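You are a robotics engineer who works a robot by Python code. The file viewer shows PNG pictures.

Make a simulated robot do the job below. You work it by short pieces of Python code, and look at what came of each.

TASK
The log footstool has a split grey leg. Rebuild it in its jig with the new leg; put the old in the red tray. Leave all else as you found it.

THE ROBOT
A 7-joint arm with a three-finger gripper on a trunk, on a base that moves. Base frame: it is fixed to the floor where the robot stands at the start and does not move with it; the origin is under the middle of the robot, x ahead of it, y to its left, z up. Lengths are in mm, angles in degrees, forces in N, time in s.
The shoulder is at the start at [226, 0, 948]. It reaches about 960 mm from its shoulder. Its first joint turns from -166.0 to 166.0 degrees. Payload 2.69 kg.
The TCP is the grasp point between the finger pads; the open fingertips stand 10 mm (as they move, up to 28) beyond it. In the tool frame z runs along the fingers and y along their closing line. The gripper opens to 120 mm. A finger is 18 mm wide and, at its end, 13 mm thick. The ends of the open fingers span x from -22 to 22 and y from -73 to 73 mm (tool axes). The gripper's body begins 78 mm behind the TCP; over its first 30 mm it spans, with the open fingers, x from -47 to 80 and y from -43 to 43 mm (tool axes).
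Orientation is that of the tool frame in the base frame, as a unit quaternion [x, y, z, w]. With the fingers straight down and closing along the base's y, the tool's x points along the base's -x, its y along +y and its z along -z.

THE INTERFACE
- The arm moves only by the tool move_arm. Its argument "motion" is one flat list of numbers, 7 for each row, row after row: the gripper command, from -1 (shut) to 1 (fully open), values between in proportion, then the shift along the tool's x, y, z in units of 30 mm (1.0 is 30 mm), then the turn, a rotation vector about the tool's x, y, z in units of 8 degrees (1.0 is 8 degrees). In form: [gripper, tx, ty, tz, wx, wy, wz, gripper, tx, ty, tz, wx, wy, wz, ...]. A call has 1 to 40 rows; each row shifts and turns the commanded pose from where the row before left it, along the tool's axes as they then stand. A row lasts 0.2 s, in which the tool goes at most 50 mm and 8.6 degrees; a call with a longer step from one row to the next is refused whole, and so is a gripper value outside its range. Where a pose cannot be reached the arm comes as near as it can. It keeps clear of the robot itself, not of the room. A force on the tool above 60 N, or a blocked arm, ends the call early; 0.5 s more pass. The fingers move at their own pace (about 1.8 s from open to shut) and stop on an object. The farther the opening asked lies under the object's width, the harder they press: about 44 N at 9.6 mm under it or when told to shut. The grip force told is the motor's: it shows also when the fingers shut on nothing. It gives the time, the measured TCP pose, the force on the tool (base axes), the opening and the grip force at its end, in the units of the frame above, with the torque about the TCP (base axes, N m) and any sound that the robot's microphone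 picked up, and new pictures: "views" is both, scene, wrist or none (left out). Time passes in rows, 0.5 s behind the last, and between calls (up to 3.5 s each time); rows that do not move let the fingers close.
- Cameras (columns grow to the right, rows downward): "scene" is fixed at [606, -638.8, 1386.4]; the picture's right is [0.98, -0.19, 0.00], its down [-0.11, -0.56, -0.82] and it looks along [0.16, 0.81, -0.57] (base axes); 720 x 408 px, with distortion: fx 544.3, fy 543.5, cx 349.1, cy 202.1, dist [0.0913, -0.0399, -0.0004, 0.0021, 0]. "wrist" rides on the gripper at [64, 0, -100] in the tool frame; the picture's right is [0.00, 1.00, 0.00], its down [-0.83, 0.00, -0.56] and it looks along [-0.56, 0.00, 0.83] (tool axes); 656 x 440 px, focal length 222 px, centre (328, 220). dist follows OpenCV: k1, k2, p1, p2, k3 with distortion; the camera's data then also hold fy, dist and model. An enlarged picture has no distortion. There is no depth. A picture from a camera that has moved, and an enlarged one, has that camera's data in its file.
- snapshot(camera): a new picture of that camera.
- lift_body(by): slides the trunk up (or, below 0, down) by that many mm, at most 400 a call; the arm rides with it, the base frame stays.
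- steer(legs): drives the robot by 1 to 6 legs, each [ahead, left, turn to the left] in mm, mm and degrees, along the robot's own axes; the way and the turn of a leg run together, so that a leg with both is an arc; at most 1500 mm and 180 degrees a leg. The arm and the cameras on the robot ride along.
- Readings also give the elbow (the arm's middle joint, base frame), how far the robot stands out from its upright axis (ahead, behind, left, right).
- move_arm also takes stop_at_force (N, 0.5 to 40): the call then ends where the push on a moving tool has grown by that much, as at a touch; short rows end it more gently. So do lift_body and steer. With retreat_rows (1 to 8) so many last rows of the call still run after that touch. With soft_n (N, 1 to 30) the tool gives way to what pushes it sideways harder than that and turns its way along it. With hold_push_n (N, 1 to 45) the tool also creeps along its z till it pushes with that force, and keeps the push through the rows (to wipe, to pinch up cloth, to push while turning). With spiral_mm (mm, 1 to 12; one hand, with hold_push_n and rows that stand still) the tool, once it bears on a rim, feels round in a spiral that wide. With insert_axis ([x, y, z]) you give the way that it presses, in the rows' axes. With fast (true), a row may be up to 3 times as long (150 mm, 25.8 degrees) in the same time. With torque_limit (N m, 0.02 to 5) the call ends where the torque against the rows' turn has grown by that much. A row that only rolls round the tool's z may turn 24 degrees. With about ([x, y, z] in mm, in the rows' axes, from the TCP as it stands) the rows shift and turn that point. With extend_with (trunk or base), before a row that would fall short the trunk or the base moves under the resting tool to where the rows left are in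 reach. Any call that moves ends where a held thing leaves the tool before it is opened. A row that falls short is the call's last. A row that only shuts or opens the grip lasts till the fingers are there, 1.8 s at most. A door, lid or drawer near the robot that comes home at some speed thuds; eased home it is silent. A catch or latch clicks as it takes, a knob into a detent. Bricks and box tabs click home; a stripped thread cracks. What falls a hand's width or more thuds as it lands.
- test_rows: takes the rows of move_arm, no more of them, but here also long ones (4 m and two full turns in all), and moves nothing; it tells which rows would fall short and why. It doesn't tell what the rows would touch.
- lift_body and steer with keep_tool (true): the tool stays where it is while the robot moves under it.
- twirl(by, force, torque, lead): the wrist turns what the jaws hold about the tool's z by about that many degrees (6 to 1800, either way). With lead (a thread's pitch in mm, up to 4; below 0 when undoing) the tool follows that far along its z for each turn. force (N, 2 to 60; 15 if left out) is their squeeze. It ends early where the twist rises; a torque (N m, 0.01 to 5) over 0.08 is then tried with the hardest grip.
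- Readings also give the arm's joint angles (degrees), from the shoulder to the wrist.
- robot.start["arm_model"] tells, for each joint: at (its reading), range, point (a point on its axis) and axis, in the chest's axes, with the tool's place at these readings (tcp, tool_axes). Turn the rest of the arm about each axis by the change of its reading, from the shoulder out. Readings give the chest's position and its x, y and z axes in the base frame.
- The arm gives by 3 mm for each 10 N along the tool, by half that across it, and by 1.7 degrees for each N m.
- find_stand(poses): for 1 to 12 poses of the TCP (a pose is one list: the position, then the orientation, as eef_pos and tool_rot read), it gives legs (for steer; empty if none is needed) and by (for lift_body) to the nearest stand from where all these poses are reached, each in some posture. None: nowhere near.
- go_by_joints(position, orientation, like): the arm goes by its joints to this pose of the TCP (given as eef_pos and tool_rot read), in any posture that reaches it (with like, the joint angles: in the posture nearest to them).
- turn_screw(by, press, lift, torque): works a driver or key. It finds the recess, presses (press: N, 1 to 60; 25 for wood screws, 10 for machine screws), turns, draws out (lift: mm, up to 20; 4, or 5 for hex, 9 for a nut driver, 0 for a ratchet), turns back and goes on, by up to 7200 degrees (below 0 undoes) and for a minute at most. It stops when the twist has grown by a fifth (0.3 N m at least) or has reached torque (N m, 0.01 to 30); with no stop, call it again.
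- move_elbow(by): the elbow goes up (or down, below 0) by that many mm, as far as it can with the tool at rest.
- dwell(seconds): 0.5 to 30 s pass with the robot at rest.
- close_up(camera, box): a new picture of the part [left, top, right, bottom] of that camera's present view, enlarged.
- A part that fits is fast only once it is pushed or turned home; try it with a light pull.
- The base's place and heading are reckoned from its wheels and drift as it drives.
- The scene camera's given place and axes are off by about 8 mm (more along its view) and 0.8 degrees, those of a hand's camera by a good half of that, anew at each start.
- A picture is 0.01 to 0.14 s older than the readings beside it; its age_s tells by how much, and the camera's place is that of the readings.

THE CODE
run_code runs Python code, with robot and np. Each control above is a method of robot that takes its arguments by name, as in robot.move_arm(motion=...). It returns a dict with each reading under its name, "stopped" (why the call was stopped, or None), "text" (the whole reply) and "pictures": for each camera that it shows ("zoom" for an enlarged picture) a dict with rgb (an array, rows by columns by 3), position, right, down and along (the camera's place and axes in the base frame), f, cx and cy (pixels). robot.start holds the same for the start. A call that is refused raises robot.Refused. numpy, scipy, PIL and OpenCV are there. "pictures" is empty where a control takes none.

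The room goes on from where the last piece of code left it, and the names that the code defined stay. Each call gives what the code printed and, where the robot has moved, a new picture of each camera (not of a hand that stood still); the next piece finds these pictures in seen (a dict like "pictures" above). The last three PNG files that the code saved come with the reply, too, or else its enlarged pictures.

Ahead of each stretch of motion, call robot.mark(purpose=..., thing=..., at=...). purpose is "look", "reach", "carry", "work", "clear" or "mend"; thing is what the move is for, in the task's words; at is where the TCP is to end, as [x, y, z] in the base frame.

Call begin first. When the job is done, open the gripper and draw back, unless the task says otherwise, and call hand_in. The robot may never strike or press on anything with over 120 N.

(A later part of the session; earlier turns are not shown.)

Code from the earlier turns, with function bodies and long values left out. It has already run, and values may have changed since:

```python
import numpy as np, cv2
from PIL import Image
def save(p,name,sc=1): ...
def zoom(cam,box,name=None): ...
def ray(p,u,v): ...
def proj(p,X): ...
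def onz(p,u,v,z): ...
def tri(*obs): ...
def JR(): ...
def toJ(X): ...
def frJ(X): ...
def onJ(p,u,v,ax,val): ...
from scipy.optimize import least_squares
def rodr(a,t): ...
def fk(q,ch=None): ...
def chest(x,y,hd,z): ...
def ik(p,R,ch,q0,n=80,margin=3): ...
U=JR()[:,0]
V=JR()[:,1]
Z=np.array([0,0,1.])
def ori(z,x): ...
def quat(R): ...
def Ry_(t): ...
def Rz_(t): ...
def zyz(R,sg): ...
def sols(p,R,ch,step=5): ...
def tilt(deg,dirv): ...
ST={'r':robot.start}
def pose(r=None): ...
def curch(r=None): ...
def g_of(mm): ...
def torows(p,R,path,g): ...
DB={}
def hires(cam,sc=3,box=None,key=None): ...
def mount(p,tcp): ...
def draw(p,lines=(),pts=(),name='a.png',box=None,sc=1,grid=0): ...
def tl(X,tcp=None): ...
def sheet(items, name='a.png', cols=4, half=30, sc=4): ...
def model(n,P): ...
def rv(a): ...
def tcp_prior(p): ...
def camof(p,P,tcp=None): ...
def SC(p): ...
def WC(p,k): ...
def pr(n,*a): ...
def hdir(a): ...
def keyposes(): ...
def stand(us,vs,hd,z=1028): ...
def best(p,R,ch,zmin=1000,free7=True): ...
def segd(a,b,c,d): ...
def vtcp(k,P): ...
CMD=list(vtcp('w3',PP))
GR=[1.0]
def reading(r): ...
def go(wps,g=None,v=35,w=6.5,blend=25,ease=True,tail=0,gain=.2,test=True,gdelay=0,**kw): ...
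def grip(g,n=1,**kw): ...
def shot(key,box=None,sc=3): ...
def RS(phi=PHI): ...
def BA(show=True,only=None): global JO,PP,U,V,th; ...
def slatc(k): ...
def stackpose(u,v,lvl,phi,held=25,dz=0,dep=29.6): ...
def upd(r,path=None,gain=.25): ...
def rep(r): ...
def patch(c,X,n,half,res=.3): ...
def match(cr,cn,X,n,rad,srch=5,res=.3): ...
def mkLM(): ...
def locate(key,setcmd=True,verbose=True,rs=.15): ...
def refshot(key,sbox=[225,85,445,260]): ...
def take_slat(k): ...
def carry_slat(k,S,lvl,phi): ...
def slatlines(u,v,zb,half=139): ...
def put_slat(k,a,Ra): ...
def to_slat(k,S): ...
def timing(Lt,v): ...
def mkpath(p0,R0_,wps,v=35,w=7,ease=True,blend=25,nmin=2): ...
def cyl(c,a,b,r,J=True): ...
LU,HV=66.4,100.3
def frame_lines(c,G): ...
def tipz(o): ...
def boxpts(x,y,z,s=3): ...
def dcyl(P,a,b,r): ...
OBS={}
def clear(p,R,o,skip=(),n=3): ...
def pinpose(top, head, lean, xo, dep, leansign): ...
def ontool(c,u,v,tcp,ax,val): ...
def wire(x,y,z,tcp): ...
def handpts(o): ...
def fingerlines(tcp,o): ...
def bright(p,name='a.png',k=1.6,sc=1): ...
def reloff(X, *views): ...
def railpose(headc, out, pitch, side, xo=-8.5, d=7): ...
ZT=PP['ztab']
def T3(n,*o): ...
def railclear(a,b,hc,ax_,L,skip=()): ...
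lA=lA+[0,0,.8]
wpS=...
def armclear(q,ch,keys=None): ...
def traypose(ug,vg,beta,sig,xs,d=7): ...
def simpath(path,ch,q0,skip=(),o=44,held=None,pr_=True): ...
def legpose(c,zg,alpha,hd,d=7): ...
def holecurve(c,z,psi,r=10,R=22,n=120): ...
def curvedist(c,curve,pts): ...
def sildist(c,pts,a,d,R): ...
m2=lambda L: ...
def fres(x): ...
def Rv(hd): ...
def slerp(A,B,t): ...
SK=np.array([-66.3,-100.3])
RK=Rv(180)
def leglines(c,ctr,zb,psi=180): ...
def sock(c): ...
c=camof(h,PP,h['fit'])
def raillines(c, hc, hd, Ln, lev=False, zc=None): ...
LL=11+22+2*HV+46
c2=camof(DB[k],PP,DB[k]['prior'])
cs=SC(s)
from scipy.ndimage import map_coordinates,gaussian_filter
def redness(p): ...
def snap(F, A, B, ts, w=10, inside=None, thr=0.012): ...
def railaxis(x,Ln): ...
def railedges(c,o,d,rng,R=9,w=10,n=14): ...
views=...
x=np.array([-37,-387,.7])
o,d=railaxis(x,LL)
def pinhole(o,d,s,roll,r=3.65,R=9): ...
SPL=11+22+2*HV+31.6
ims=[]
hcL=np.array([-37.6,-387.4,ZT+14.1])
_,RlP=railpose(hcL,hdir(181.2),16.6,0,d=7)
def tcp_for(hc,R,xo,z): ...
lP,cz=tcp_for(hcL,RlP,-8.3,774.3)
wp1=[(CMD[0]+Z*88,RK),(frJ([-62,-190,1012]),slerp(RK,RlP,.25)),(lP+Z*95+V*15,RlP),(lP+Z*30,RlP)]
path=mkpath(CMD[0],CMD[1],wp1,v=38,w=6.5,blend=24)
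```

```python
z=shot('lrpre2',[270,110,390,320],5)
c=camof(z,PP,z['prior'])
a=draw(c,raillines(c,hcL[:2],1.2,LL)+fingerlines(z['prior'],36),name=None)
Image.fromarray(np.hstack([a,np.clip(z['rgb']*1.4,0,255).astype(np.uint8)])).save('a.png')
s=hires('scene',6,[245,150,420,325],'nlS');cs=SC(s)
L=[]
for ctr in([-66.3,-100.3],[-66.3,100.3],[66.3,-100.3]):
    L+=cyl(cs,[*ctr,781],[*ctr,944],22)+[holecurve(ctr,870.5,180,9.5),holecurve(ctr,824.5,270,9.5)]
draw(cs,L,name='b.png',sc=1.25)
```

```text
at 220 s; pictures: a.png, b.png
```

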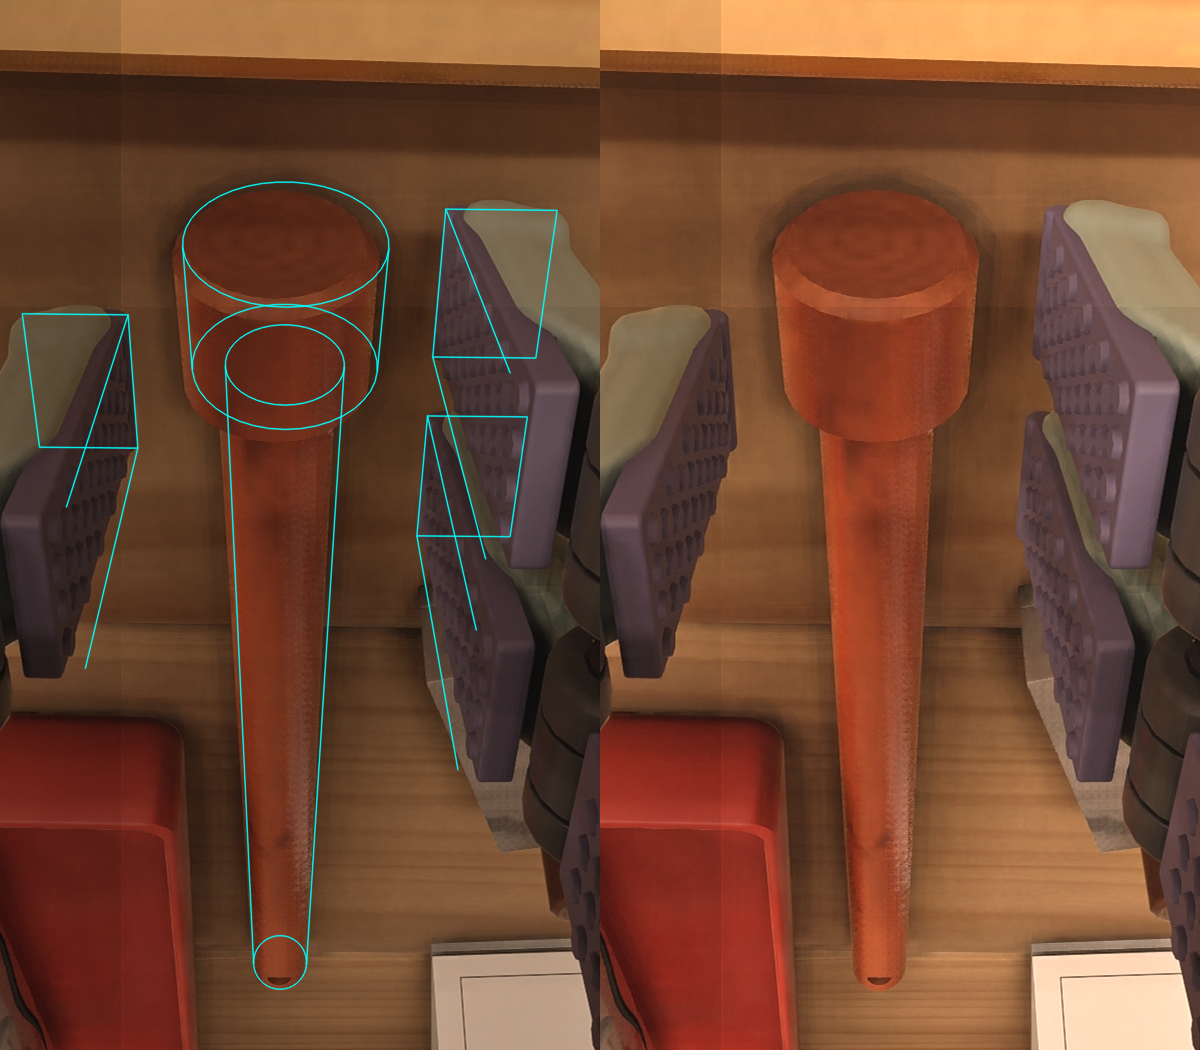

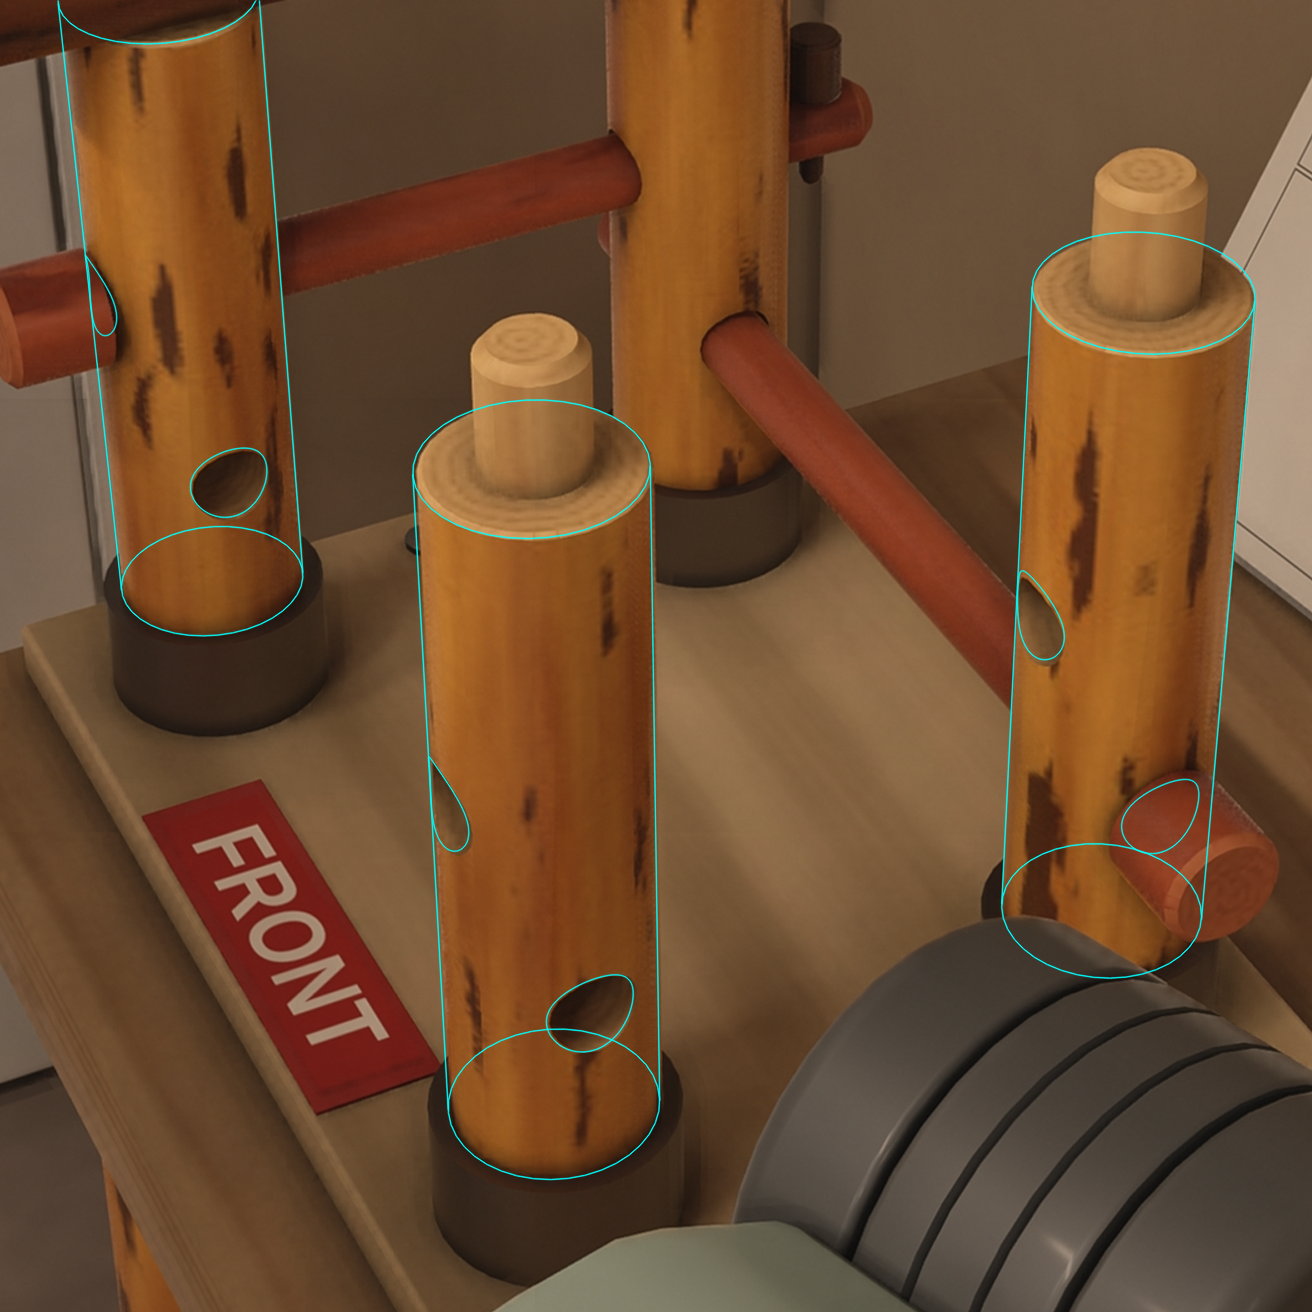

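```python
lP2=lP+1.0*U-0.2*V
r=go([(lP2,RlP)],v=5,ease=False,gain=0,stop_at_force=4)
if not r['stopped'] or toJ(pose()[0])[2]<776:
    r=grip(g_of(17),1);r=grip(g_of(17),1)
z=shot('lrgrip2',[270,110,390,345],5);bright(z,'a.png',1.4)
```

```text
t 221.7  J [ -51.13 -388.62  773.4 ] FJ [0.37 0.21 0.4 ] T [0.01, 0.01, -0.03] open 36.0 gf 0.2 q [68, 87, -92, 100, 82, -73, 16] elbJ [-474. -455. 1008.]
   read-cmd (J axes) [ 0.64 -0.7  -0.9 ] rot [-0.17, 0.18, 0.21]
t 222.6  J [ -51.2  -388.49  773.4 ] FJ [-0.05 -0.19  0.5 ] T [0.01, 0.01, 0.0] open 27.4 gf 37.4 q [68, 87, -92, 100, 83, -73, 15] elbJ [-473. -456. 1008.]
    ['mean force: [-0.04, -0.11, 0.28]']
t 222.9  J [ -51.2  -388.49  773.4 ] FJ [-0.25 -0.14  0.7 ] T [-0.01, -0.02, 0.0] open 27.4 gf 37.7 q [68, 87, -92, 100, 83, -73, 15] elbJ [-473. -456. 1008.]
    ['mean force: [0.09, 0.09, 0.53]']
at 223 s; pictures: scene, wrist, a.png
```

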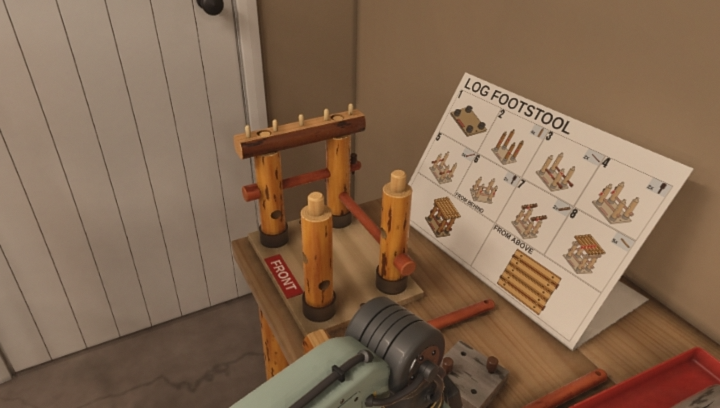

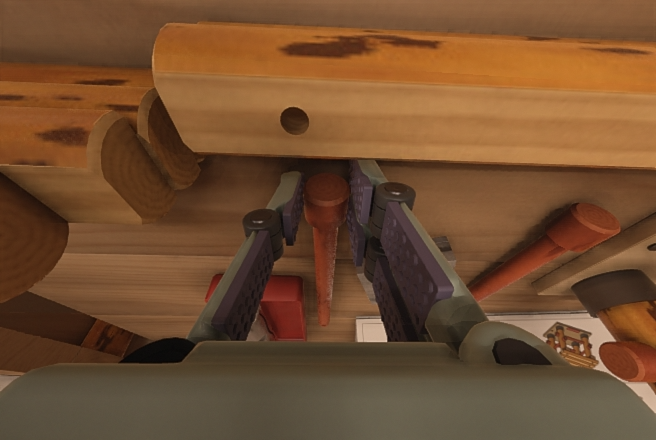

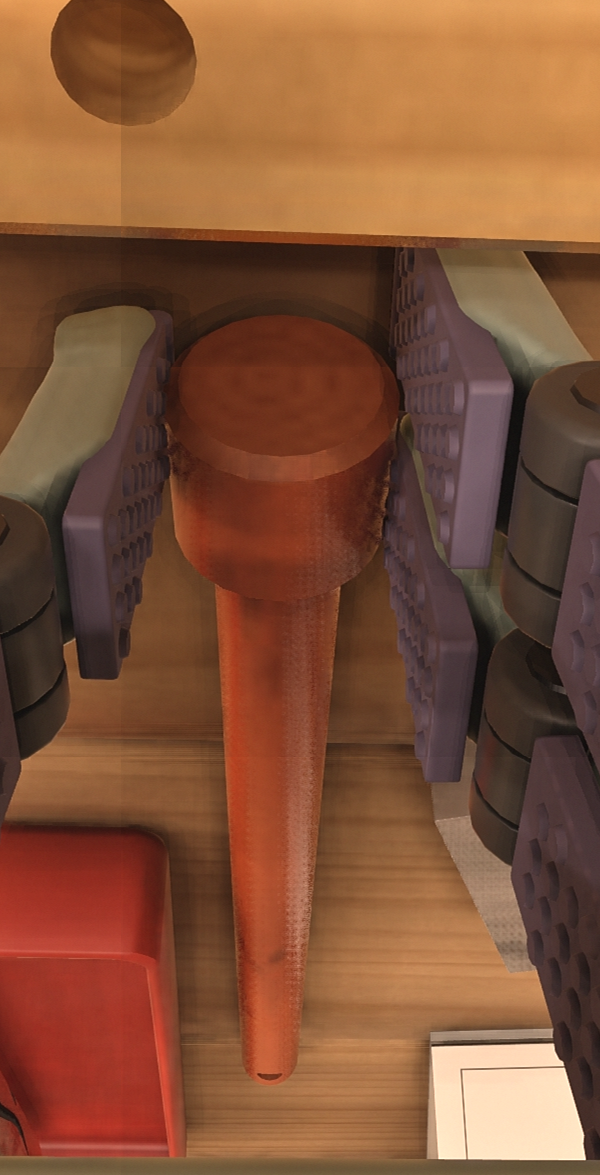

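```python
def toolcam(p): return camof(dict(p,cam='wrist'),PP,(np.zeros(3),np.eye(3)))
def rdir(pitch,yaw): # rail direction (head to tip) in tool axes
    a,b=np.radians(pitch),np.radians(yaw);return np.array([-np.cos(a)*np.cos(b),np.sin(b),np.sin(a)*np.cos(b)])
def tcyl(c,a,b,r): return cyl(c,a,b,r,J=False)
def tpinhole(o,d,s,roll,r=3.65,R=9):
    up=-Z-d*(-Z@d);up/=np.linalg.norm(up);up=rodr(d,np.radians(roll))@up;e=np.cross(up,d);t=np.linspace(0,2*np.pi,50)[:,None]
    return o+s*d+r*np.cos(t)*d+r*np.sin(t)*e+np.sqrt(R*R-(r*np.sin(t))**2)*up
def traillines(c,x,Ln,roll=0):
    o=x[:3];d=rdir(x[3],x[4]);t=np.linspace(0,2*np.pi,40)[:,None];e=np.cross(d,Z);e/=np.linalg.norm(e);f=np.cross(d,e)
    return tcyl(c,o-10*d,o+11*d,14)+tcyl(c,o+11*d,o+(Ln-2)*d,9)[1:]+[o-12*d+12*(np.cos(t)*e+np.sin(t)*f),tpinhole(o,d,Ln-14.4,roll)]
z=DB['lrgrip2'];ct=toolcam(z)
t,R=z['prior'];o,d=railaxis([-36.6,-387.4,1.2],LL);ot=R.T@(frJ(o)-t);dt=R.T@(JR()@d);print(ot,dt,np.degrees(np.arcsin(dt[2])))
xL=np.r_[ot[0],0.2,ot[2],np.degrees(np.arcsin(dt[2])),-.6]
draw(ct,traillines(ct,xL,LL),name='a.png',box=[100,280,480,1120],sc=1.5)
```

```text
[-8.28  0.13 24.76] [-0.95 -0.    0.3 ] 17.569538155433733
at 223 s; pictures: a.png
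```

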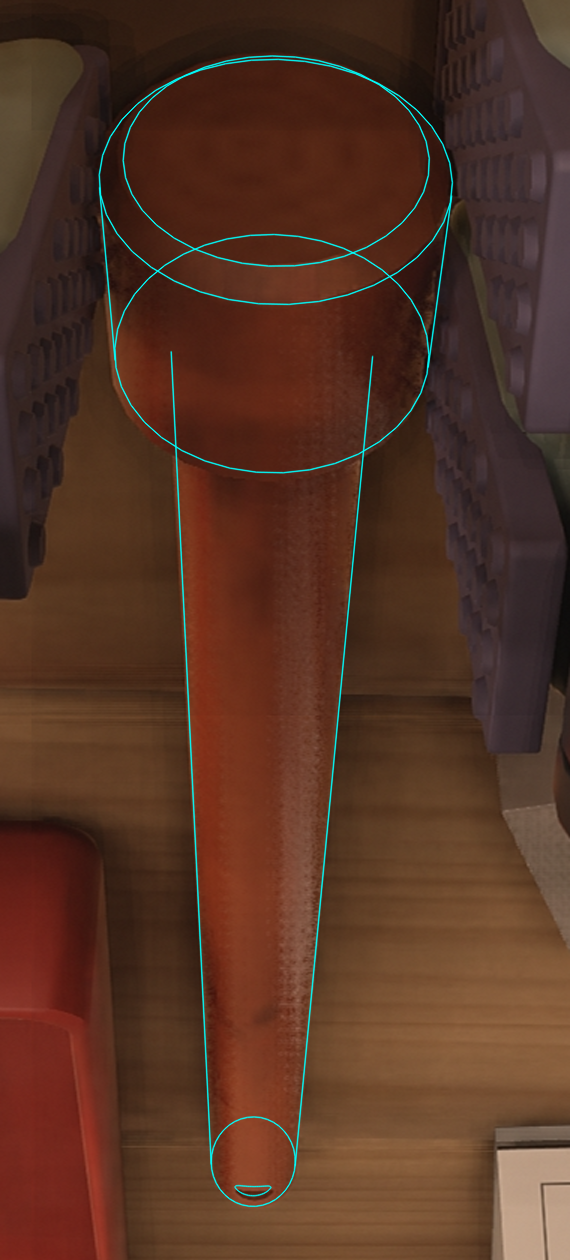

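```python
xL=np.array([-8.4,0.1,24.6,17.6,-.6])
def holdpose(x,hc,D,roll=0):
    d=rdir(x[3],x[4]);up=-Z-d*(-Z@d);up/=np.linalg.norm(up);up=rodr(d,np.radians(roll))@up
    D=np.array(D,float)/np.linalg.norm(D);Up=Z-D*(Z@D);Up/=np.linalg.norm(Up)
    R=np.array([D,Up,np.cross(D,Up)]).T@np.array([d,up,np.cross(d,up)])
    return frJ(hc)-R@x[:3],R
vhome=-HV-22-11
pre=holdpose(xL,[-66.3,-122.3-10-LL,824.3],V)
wp2=[(lP2+Z*80,RlP),holdpose(xL,[-60,-410,862],hdir(45)),holdpose(xL,[-66.3,-420,850],hdir(88)),pre]
path=mkpath(CMD[0],CMD[1],wp2,v=30,w=6,blend=18)
held=(xL[:3]+np.linspace(0,LL-9,40)[:,None]*rdir(*xL[3:]),9)
q=simpath(path,curch(),ST['r']['joint angles'],skip=['lrT'],o=28,held=held)
print(robot.test_rows(motion=torows(CMD[0],CMD[1],path,GR[0]))['text'])
home=holdpose(xL,[-66.3,vhome,824.3],V)
q=simpath(mkpath(*pre,[home],v=50,ease=False),curch(),q,skip=['lrT'],o=28)
```

```text
[-52, -388, 783] [68, 87, -90, 101, 82, -74, 16] 1 (9.7, 'finger', 'stM2') (71, 'fl', 'stRb') (34, 'stM2') 10
[-52, -388, 804] [68, 88, -88, 101, 84, -76, 16] 2 (15.6, 'finger', 'stM2') (84, 'fl', 'stRb') (38, 'stM2') 31
[-52, -388, 833] [68, 90, -85, 100, 86, -79, 16] 3 (32.0, 'finger', 'stM2') (105, 'fl', 'stRb') (52, 'stM2') 60
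[-53, -389, 854] [68, 91, -84, 100, 89, -80, 13] 3 (48.3, 'finger', 'stM2') (121, 'fl', 'stRb') (60, 'pinB') 81
[-55, -394, 859] [68, 90, -81, 99, 89, -82, 6] 7 (50.2, 'finger', 'stR') (121, 'fl', 'stRb') (55, 'pinB') 87
[-58, -398, 863] [68, 88, -80, 97, 90, -84, -2] 8 (50.4, 'finger', 'stR') (120, 'fl', 'stRb') (50, 'pinB') 91
[-60, -402, 867] [68, 87, -78, 96, 91, -86, -9] 7 (51.3, 'finger', 'stR') (120, 'fl', 'stRb') (48, 'pinB') 96
[-63, -407, 871] [67, 83, -73, 94, 89, -90, -17] 7 (49.6, 'finger', 'stRb') (120, 'fl', 'stRb') (49, 'pinB') 100
[-65, -411, 874] [67, 82, -71, 92, 90, -93, -24] 7 (47.3, 'finger', 'stRb') (121, 'fl', 'stRb') (54, 'pinB') 105
[-68, -416, 878] [66, 81, -69, 90, 90, -96, -31] 7 (45.4, 'finger', 'stRb') (123, 'fl', 'stRb') (60, 'pinB') 109
[-70, -420, 882] [65, 80, -67, 88, 90, -99, -38] 7 (43.9, 'finger', 'stRb') (124, 'fl', 'stRb') (63, 'pinC') 113
[-70, -423, 882] [64, 80, -67, 86, 91, -99, -45] 7 (43.8, 'finger', 'stRb') (123, 'fl', 'stRb') (62, 'pinC') 113
[-70, -424, 880] [63, 79, -65, 84, 90, -102, -52] 7 (44.2, 'finger', 'stRb') (121, 'fl', 'stRb') (47, 'lheadB') 112
[-69, -426, 878] [63, 81, -68, 81, 93, -101, -58] 7 (44.8, 'finger', 'stRb') (118, 'fl', 'stRb') (30, 'lheadB') 110
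[-69, -428, 877] [61, 82, -68, 79, 94, -103, -65] 7 (41.7, 'finger', 'stRb') (116, 'fl', 'stRb') (26, 'lheadB') 108
[-68, -430, 875] [61, 84, -71, 77, 97, -102, -72] 7 (37.4, 'finger', 'stRb') (115, 'fl', 'stRb') (40, 'lheadB') 107
[-68, -432, 873] [60, 86, -73, 74, 99, -102, -79] 7 (33.2, 'finger', 'stRb') (113, 'fl', 'stRb') (43, 'legFR') 105
[-67, -434, 872] [59, 88, -76, 72, 102, -102, -86] 7 (29.2, 'finger', 'stRb') (111, 'fl', 'stRb') (24, 'legFR') 103
[-67, -433, 863] [59, 87, -77, 71, 101, -102, -89] 3 (27.3, 'finger', 'stRb') (103, 'fl', 'stRb') (16, 'legFR') 95
[-66, -430, 853] [59, 86, -77, 72, 100, -102, -90] 1 (20.0, 'finger', 'stR') (93, 'fl', 'stRb') (12, 'legFR') 84
[-66, -428, 847] [59, 86, -77, 72, 100, -101, -91] 0 (16.7, 'finger', 'stR') (87, 'fl', 'stRb') (11, 'legFR') 79
[-66, -427, 845] [59, 86, -78, 72, 100, -101, -91] 0 (16.0, 'finger', 'stR') (86, 'fl', 'stRb') (10, 'legFR') 77
every row is in reach
[-66, -381, 845] [60, 91, -85, 81, 108, -94, -85] 8 (31.2, 'finger', 'stM2') (98, 'fl', 'stRb')
[-66, -334, 845] [60, 95, -90, 88, 113, -87, -79] 7 (31.2, 'finger', 'stM2') (123, 'fl', 'stRb')
[-66, -288, 845] [59, 98, -92, 93, 115, -82, -74] 6 (31.2, 'finger', 'stM2') (155, 'fl', 'stM2')
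[-66, -242, 845] [57, 102, -94, 98, 117, -77, -69] 5 (31.2, 'finger', 'stM2') (123, 'fl', 'legFR')
[-66, -195, 845] [53, 105, -96, 102, 120, -72, -64] 5 (31.2, 'finger', 'stM2') (78, 'fl', 'legFR')
[-66, -149, 845] [49, 109, -99, 105, 122, -67, -59] 5 (2.0, 'finger', 'legFR') (34, 'fl', 'legFR')
at 223 s; pictures: scene, wrist
```

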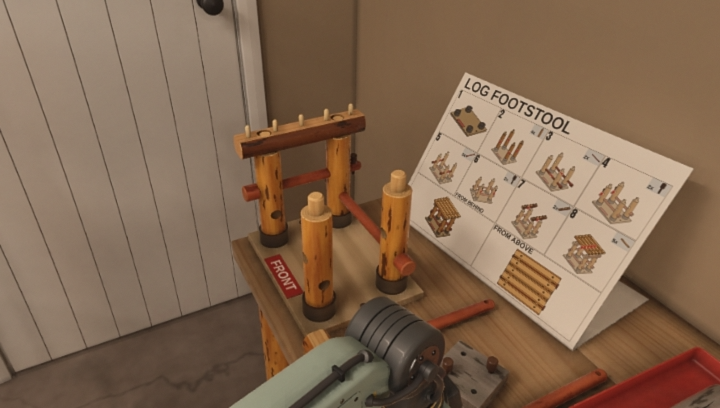

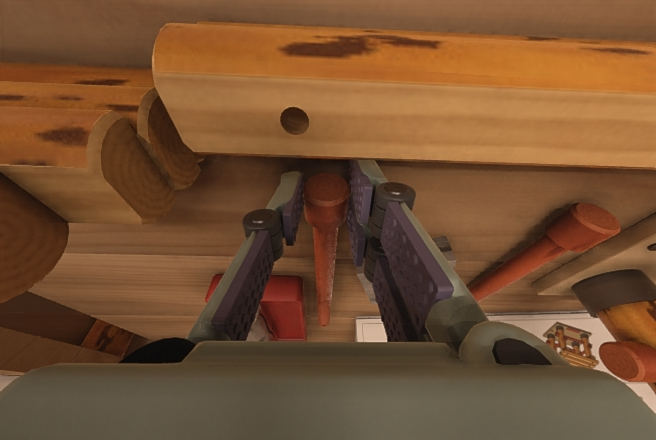

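```python
OBS.pop('lrT')
ref=np.asarray(seen['wrist']['rgb']).astype(float)
def tiprow(im):
    im=np.asarray(im).astype(float)+4;F=np.log(im[...,0]/im[...,1])[290:342,322:327].mean(1);g=-np.gradient(F);return 290+int(g.argmax()),round(float(g.max()),3)
robot.mark(purpose='carry',thing='long front rail',at=pre[0].tolist())
r=go(wp2[:1],v=26,gain=0,views='wrist')
a,b=tiprow(ref),tiprow(r['pictures']['wrist']['rgb']);print(a,b)
if abs(a[0]-b[0])<=4 and r['opening']>25:
    r=go(wp2[1:],v=30,w=6,blend=18,gain=0)
```

```text
t 224.6  J [ -52.17 -388.63  853.3 ] FJ [ 0.41 -0.01 -0.2 ] T [0.02, 0.02, -0.04] open 27.4 gf 37.4 q [68, 92, -85, 100, 89, -79, 15] elbJ [-472. -458. 1047.]
   read-cmd (J axes) [-0.41 -0.71 -1.  ] rot [-0.24, 0.17, -0.26]
(326, 0.157) (326, 0.18)
t 229.0  J [ -65.27 -428.26  844.9 ] FJ [-0.52 -0.37 -1.5 ] T [-0.01, 0.0, 0.0] open 27.4 gf 37.3 q [59, 88, -81, 72, 103, -99, -92] elbJ [-423. -441. 1020.]
   read-cmd (J axes) [ 0.84 -0.91 -0.31] rot [0.23, -0.35, 0.17]
at 229 s; pictures: scene, wrist
```

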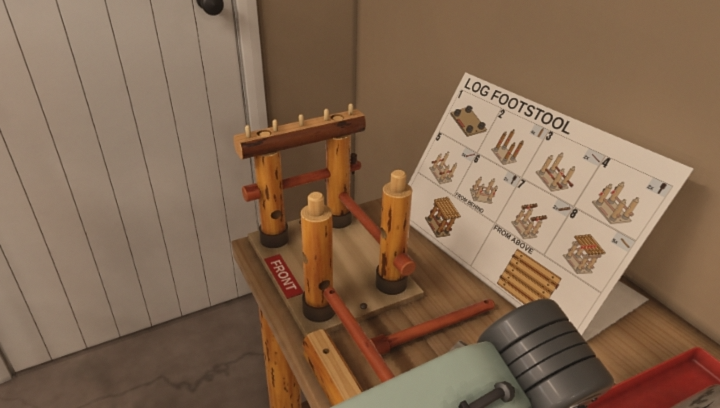

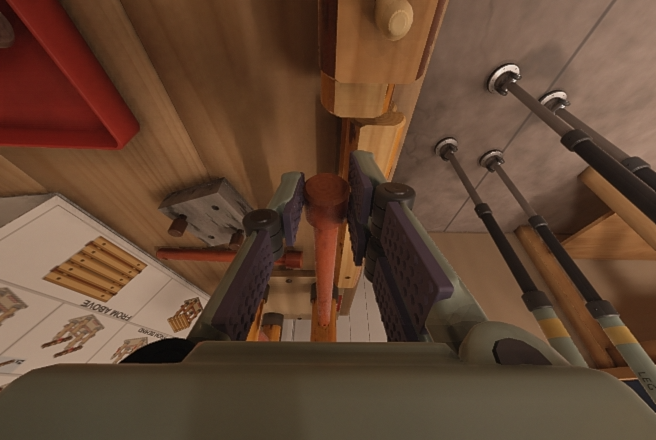

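```python
z=shot('lrins',[295,270,355,345],6);s=hires('scene',6,[300,265,400,385],'lrinsS');cs=SC(s);c=camof(z,PP,z['prior'])
def wraillines(c,hc,D,Ln,roll=0):
    o=np.array(hc,float);d=np.array(D,float)/np.linalg.norm(D)
    return cyl(c,o+11*d,o+(Ln-3)*d,9)+[pinhole(o,d,Ln-14.4,roll)]
hc=[-66.3,-122.3-10-LL,824.3]
Lh=[holecurve(SK,824.5,270,9.5)]
a=draw(c,wraillines(c,hc,[0,1,0],LL)[1:]+Lh+cyl(c,[*SK,781],[*SK,944],22)[2:],name=None,sc=2)
Image.fromarray(np.clip(np.hstack([a,cv2.resize(z['rgb'],None,fx=2,fy=2,interpolation=cv2.INTER_CUBIC)])*1.3,0,255).astype(np.uint8)).save('a.png')
draw(cs,wraillines(cs,hc,[0,1,0],LL)[1:]+Lh,name='b.png',sc=1.8)
bright(dict(rgb=s['rgb'][40:280,60:300]),'c.png',1.5,4)
```

```text
at 229 s; pictures: a.png, b.png, c.png
```

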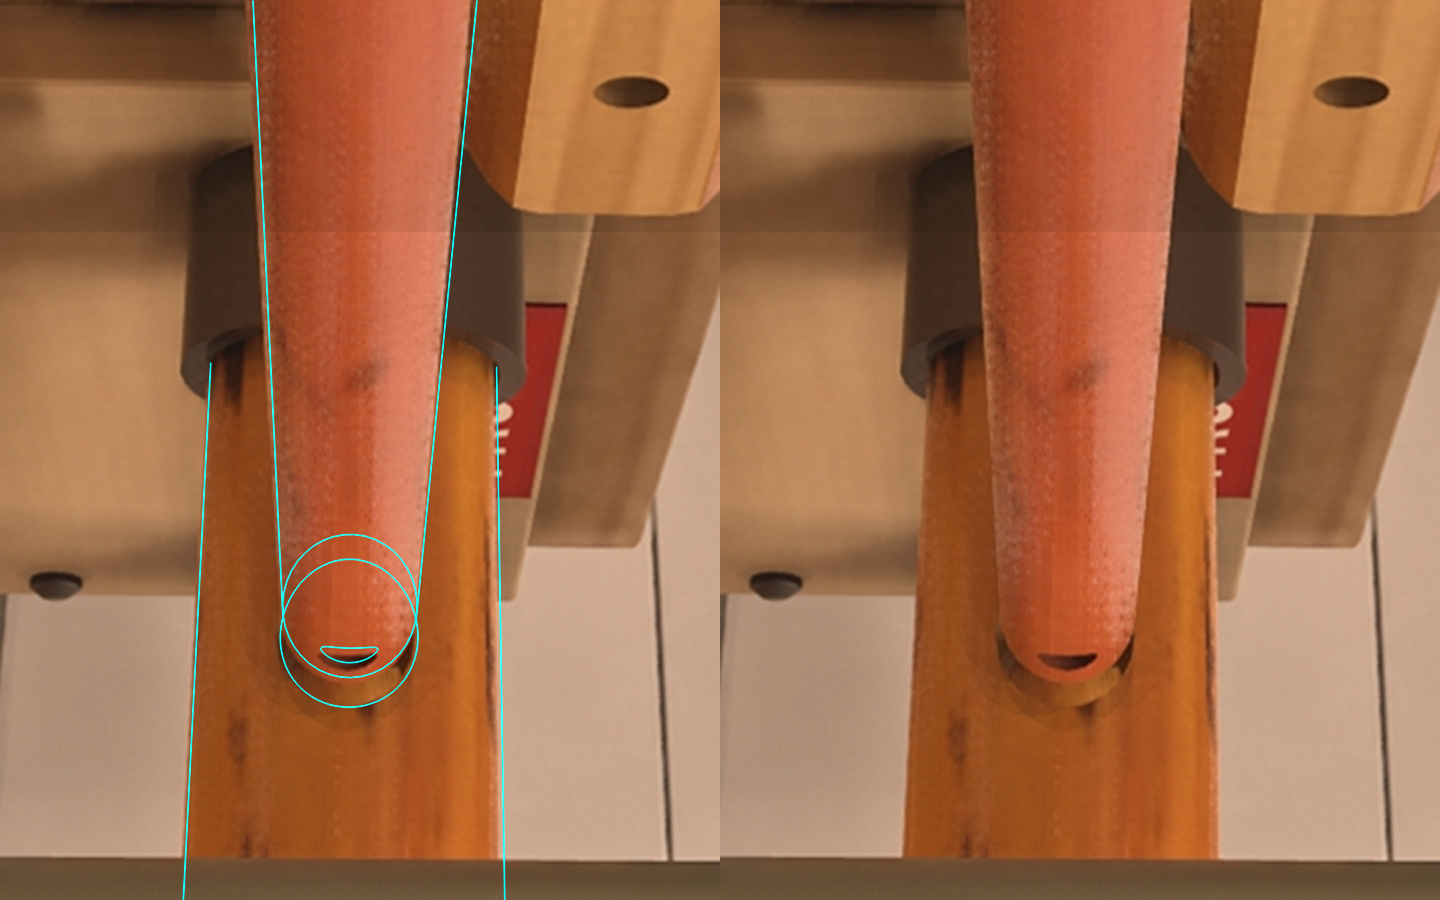

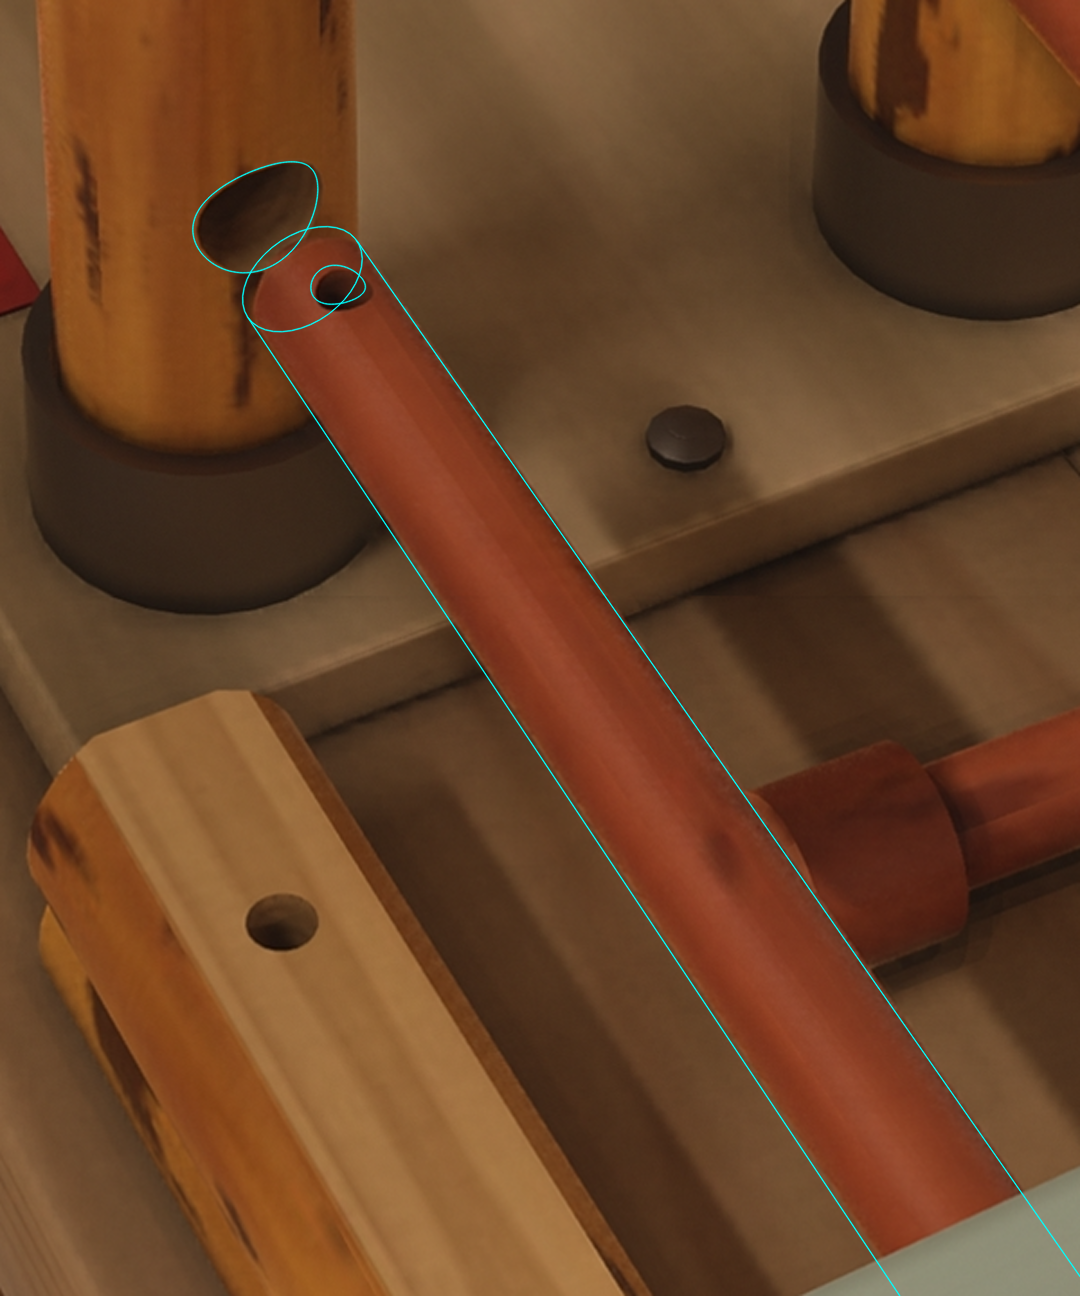

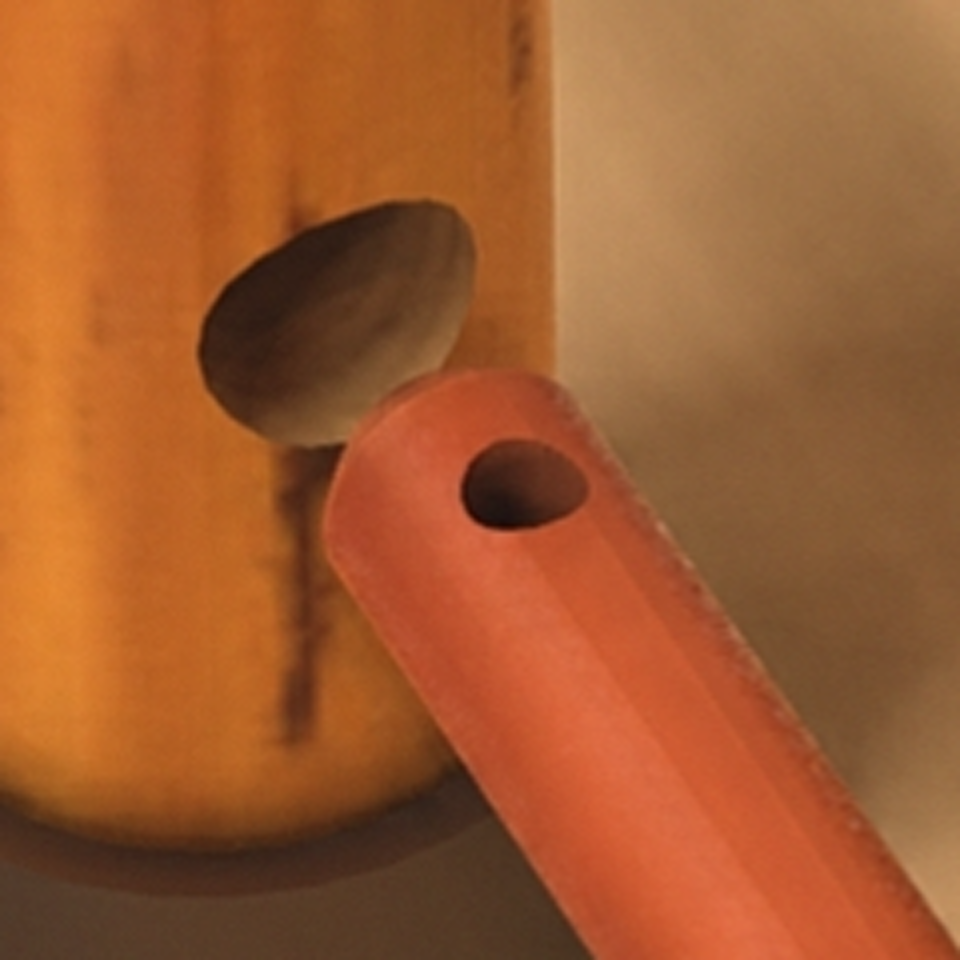

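```python
robot.mark(purpose='work',thing='long front rail',at=home[0].tolist())
p0=pre[0]-0.5*Z+0.1*U;Rl=pre[1]
r=go([(p0+V*5,Rl),(p0+V*202.5,Rl)],v=10,ease=False,blend=0,gain=0,stop_at_force=8)
```

```text
t 237.6  J [ -66.18 -226.54  844.5 ] FJ [-0.43  0.33 -0.8 ] T [-0.07, -0.01, 0.04] open 27.4 gf 38.0 q [55, 87, -81, 99, 104, -91, -62] elbJ [-395. -432. 1014.]
   read-cmd (J axes) [-0.17 -1.7  -0.21] rot [0.05, -0.12, -0.22]
at 238 s; pictures: scene, wrist
```

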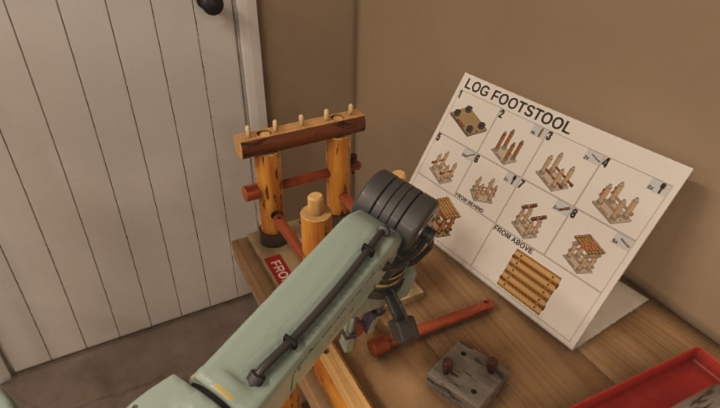

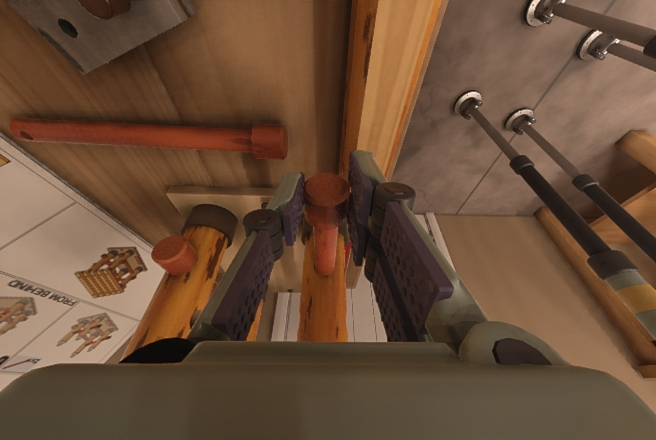

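```python
s=hires('scene',6,[255,195,310,260],'lrins2S');cs=SC(s)
hc=[-66.3,-122.3-10-LL+202.5,824.3]
a=draw(cs,wraillines(cs,hc,[0,1,0],LL)[1:]+[holecurve([-66.3,100.3],824.5,270,9.5)],name=None,sc=2.2)
Image.fromarray(np.clip(np.hstack([a,cv2.resize(s['rgb'],None,fx=2.2,fy=2.2,interpolation=cv2.INTER_CUBIC)])*1.5,0,255).astype(np.uint8)).save('a.png')
h=shot('lrins2',[0,0,620,345]);locate('lrins2',False)
z=shot('lrins2Z',[280,150,380,300],6);bright(z,'b.png',1.4)
```

```text
no landmarks
at 238 s; pictures: a.png, b.png
```

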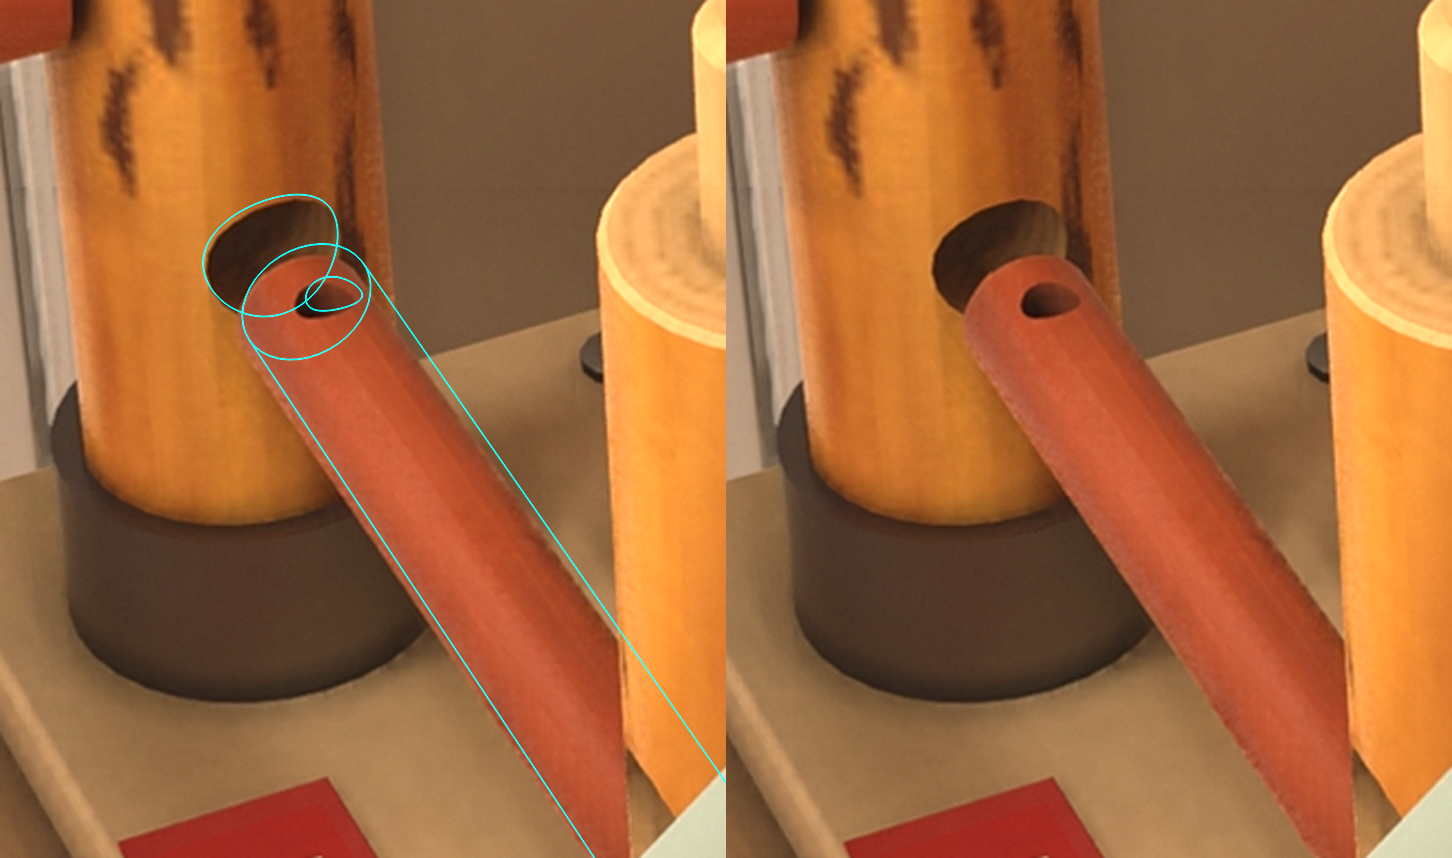

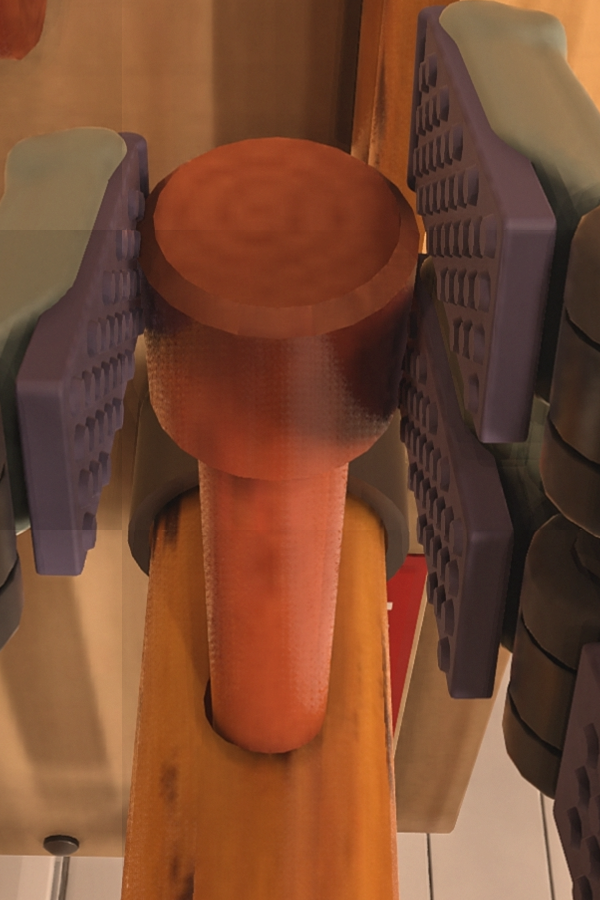

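```python
Rl2=rodr(Z,np.radians(-0.22))@Rl;p1=CMD[0]+0.45*U
r=go([(p1+V*5,Rl2),(p1+V*78.5,Rl2)],v=5,ease=False,blend=0,gain=0,stop_at_force=5)
```

```text
t 241.3  J [ -65.87 -149.77  843.4 ] FJ [ 0.49 -0.45 -0.6 ] T [-0.08, -0.02, -0.01] open 27.4 gf 38.1 q [50, 88, -81, 105, 104, -88, -51] elbJ [-367. -417. 1013.]
   read-cmd (J axes) [-0.31 -3.43 -1.31] rot [-0.04, -0.05, -0.01]
at 241 s; pictures: scene, wrist
```

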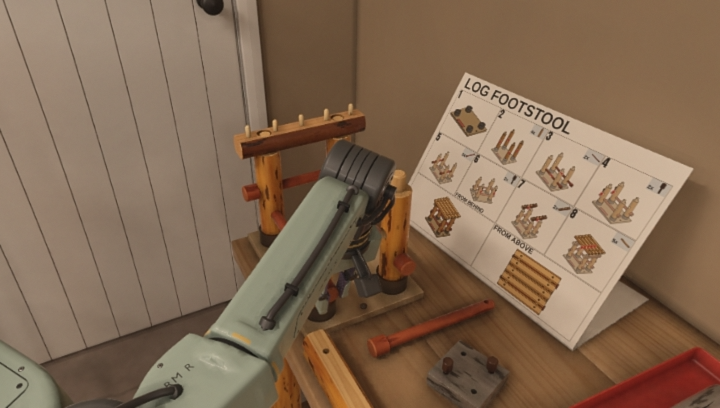

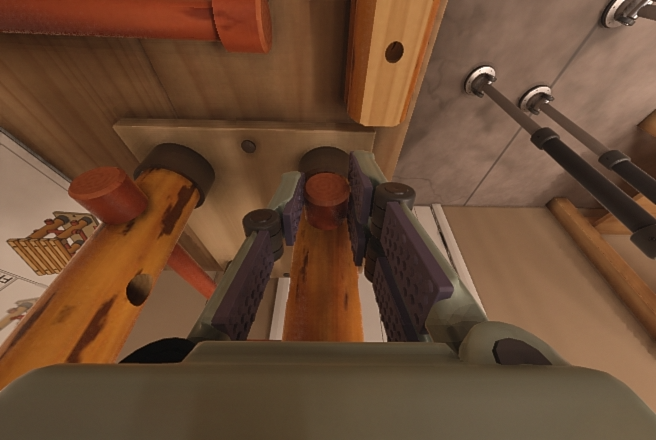

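```python
z=shot('lrhome',[265,130,395,345],5);h=shot('lrhomeF',[0,0,620,345]);locate('lrhomeF',False)
o=DB['lrgrip'];print(o['f'],o['cx'],o['cy'],o['rgb'].shape,toJ(o['prior'][0]),toJ(z['prior'][0]))
def recrop(p,box,sc):
    f0=222.1 if p['cam']=='wrist' else 544.3; c0=(328,220) if p['cam']=='wrist' else (349.1,202.1)
    F=f0*sc;cx=(c0[0]-box[0])*sc;cy=(c0[1]-box[1])*sc;k=F/p['f'];M=np.array([[k,0,cx-k*p['cx']],[0,k,cy-k*p['cy']]])
    return dict(p,rgb=cv2.warpAffine(np.asarray(p['rgb']).astype(np.uint8),M,(int((box[2]-box[0])*sc),int((box[3]-box[1])*sc)),flags=cv2.INTER_CUBIC),f=F,cx=cx,cy=cy)
def side(ims,name='a.png',k=1.4): Image.fromarray(np.clip(np.hstack([np.asarray(i).astype(float) for i in ims])*k,0,255).astype(np.uint8)).save(name)
o2=recrop(o,[265,130,395,345],5)
def Ls(c): return cyl(c,[*SK,781],[*SK,944],22)+cyl(c,[*SK,754],[*SK,781],26.5)
c1=camof(o2,PP,o2['prior']);c2=camof(z,PP,z['prior'])
side([draw(c1,Ls(c1),name=None),draw(c2,Ls(c2),name=None)])
s=hires('scene',6,[300,265,360,325],'lrhomeS');cs=SC(s)
a=draw(cs,cyl(cs,[-66.3,-143.3,824.3],[-66.3,-122.3,824.3],14),name=None,sc=2)
side([a,cv2.resize(s['rgb'],None,fx=2,fy=2,interpolation=cv2.INTER_CUBIC)],'b.png',1.7)
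```

```text
no landmarks
666.3 804 660 (1035, 1680, 3) [ -66.39 -149.46  841.17] [ -65.75 -147.76  844.19]
at 241 s; pictures: a.png, b.png
```

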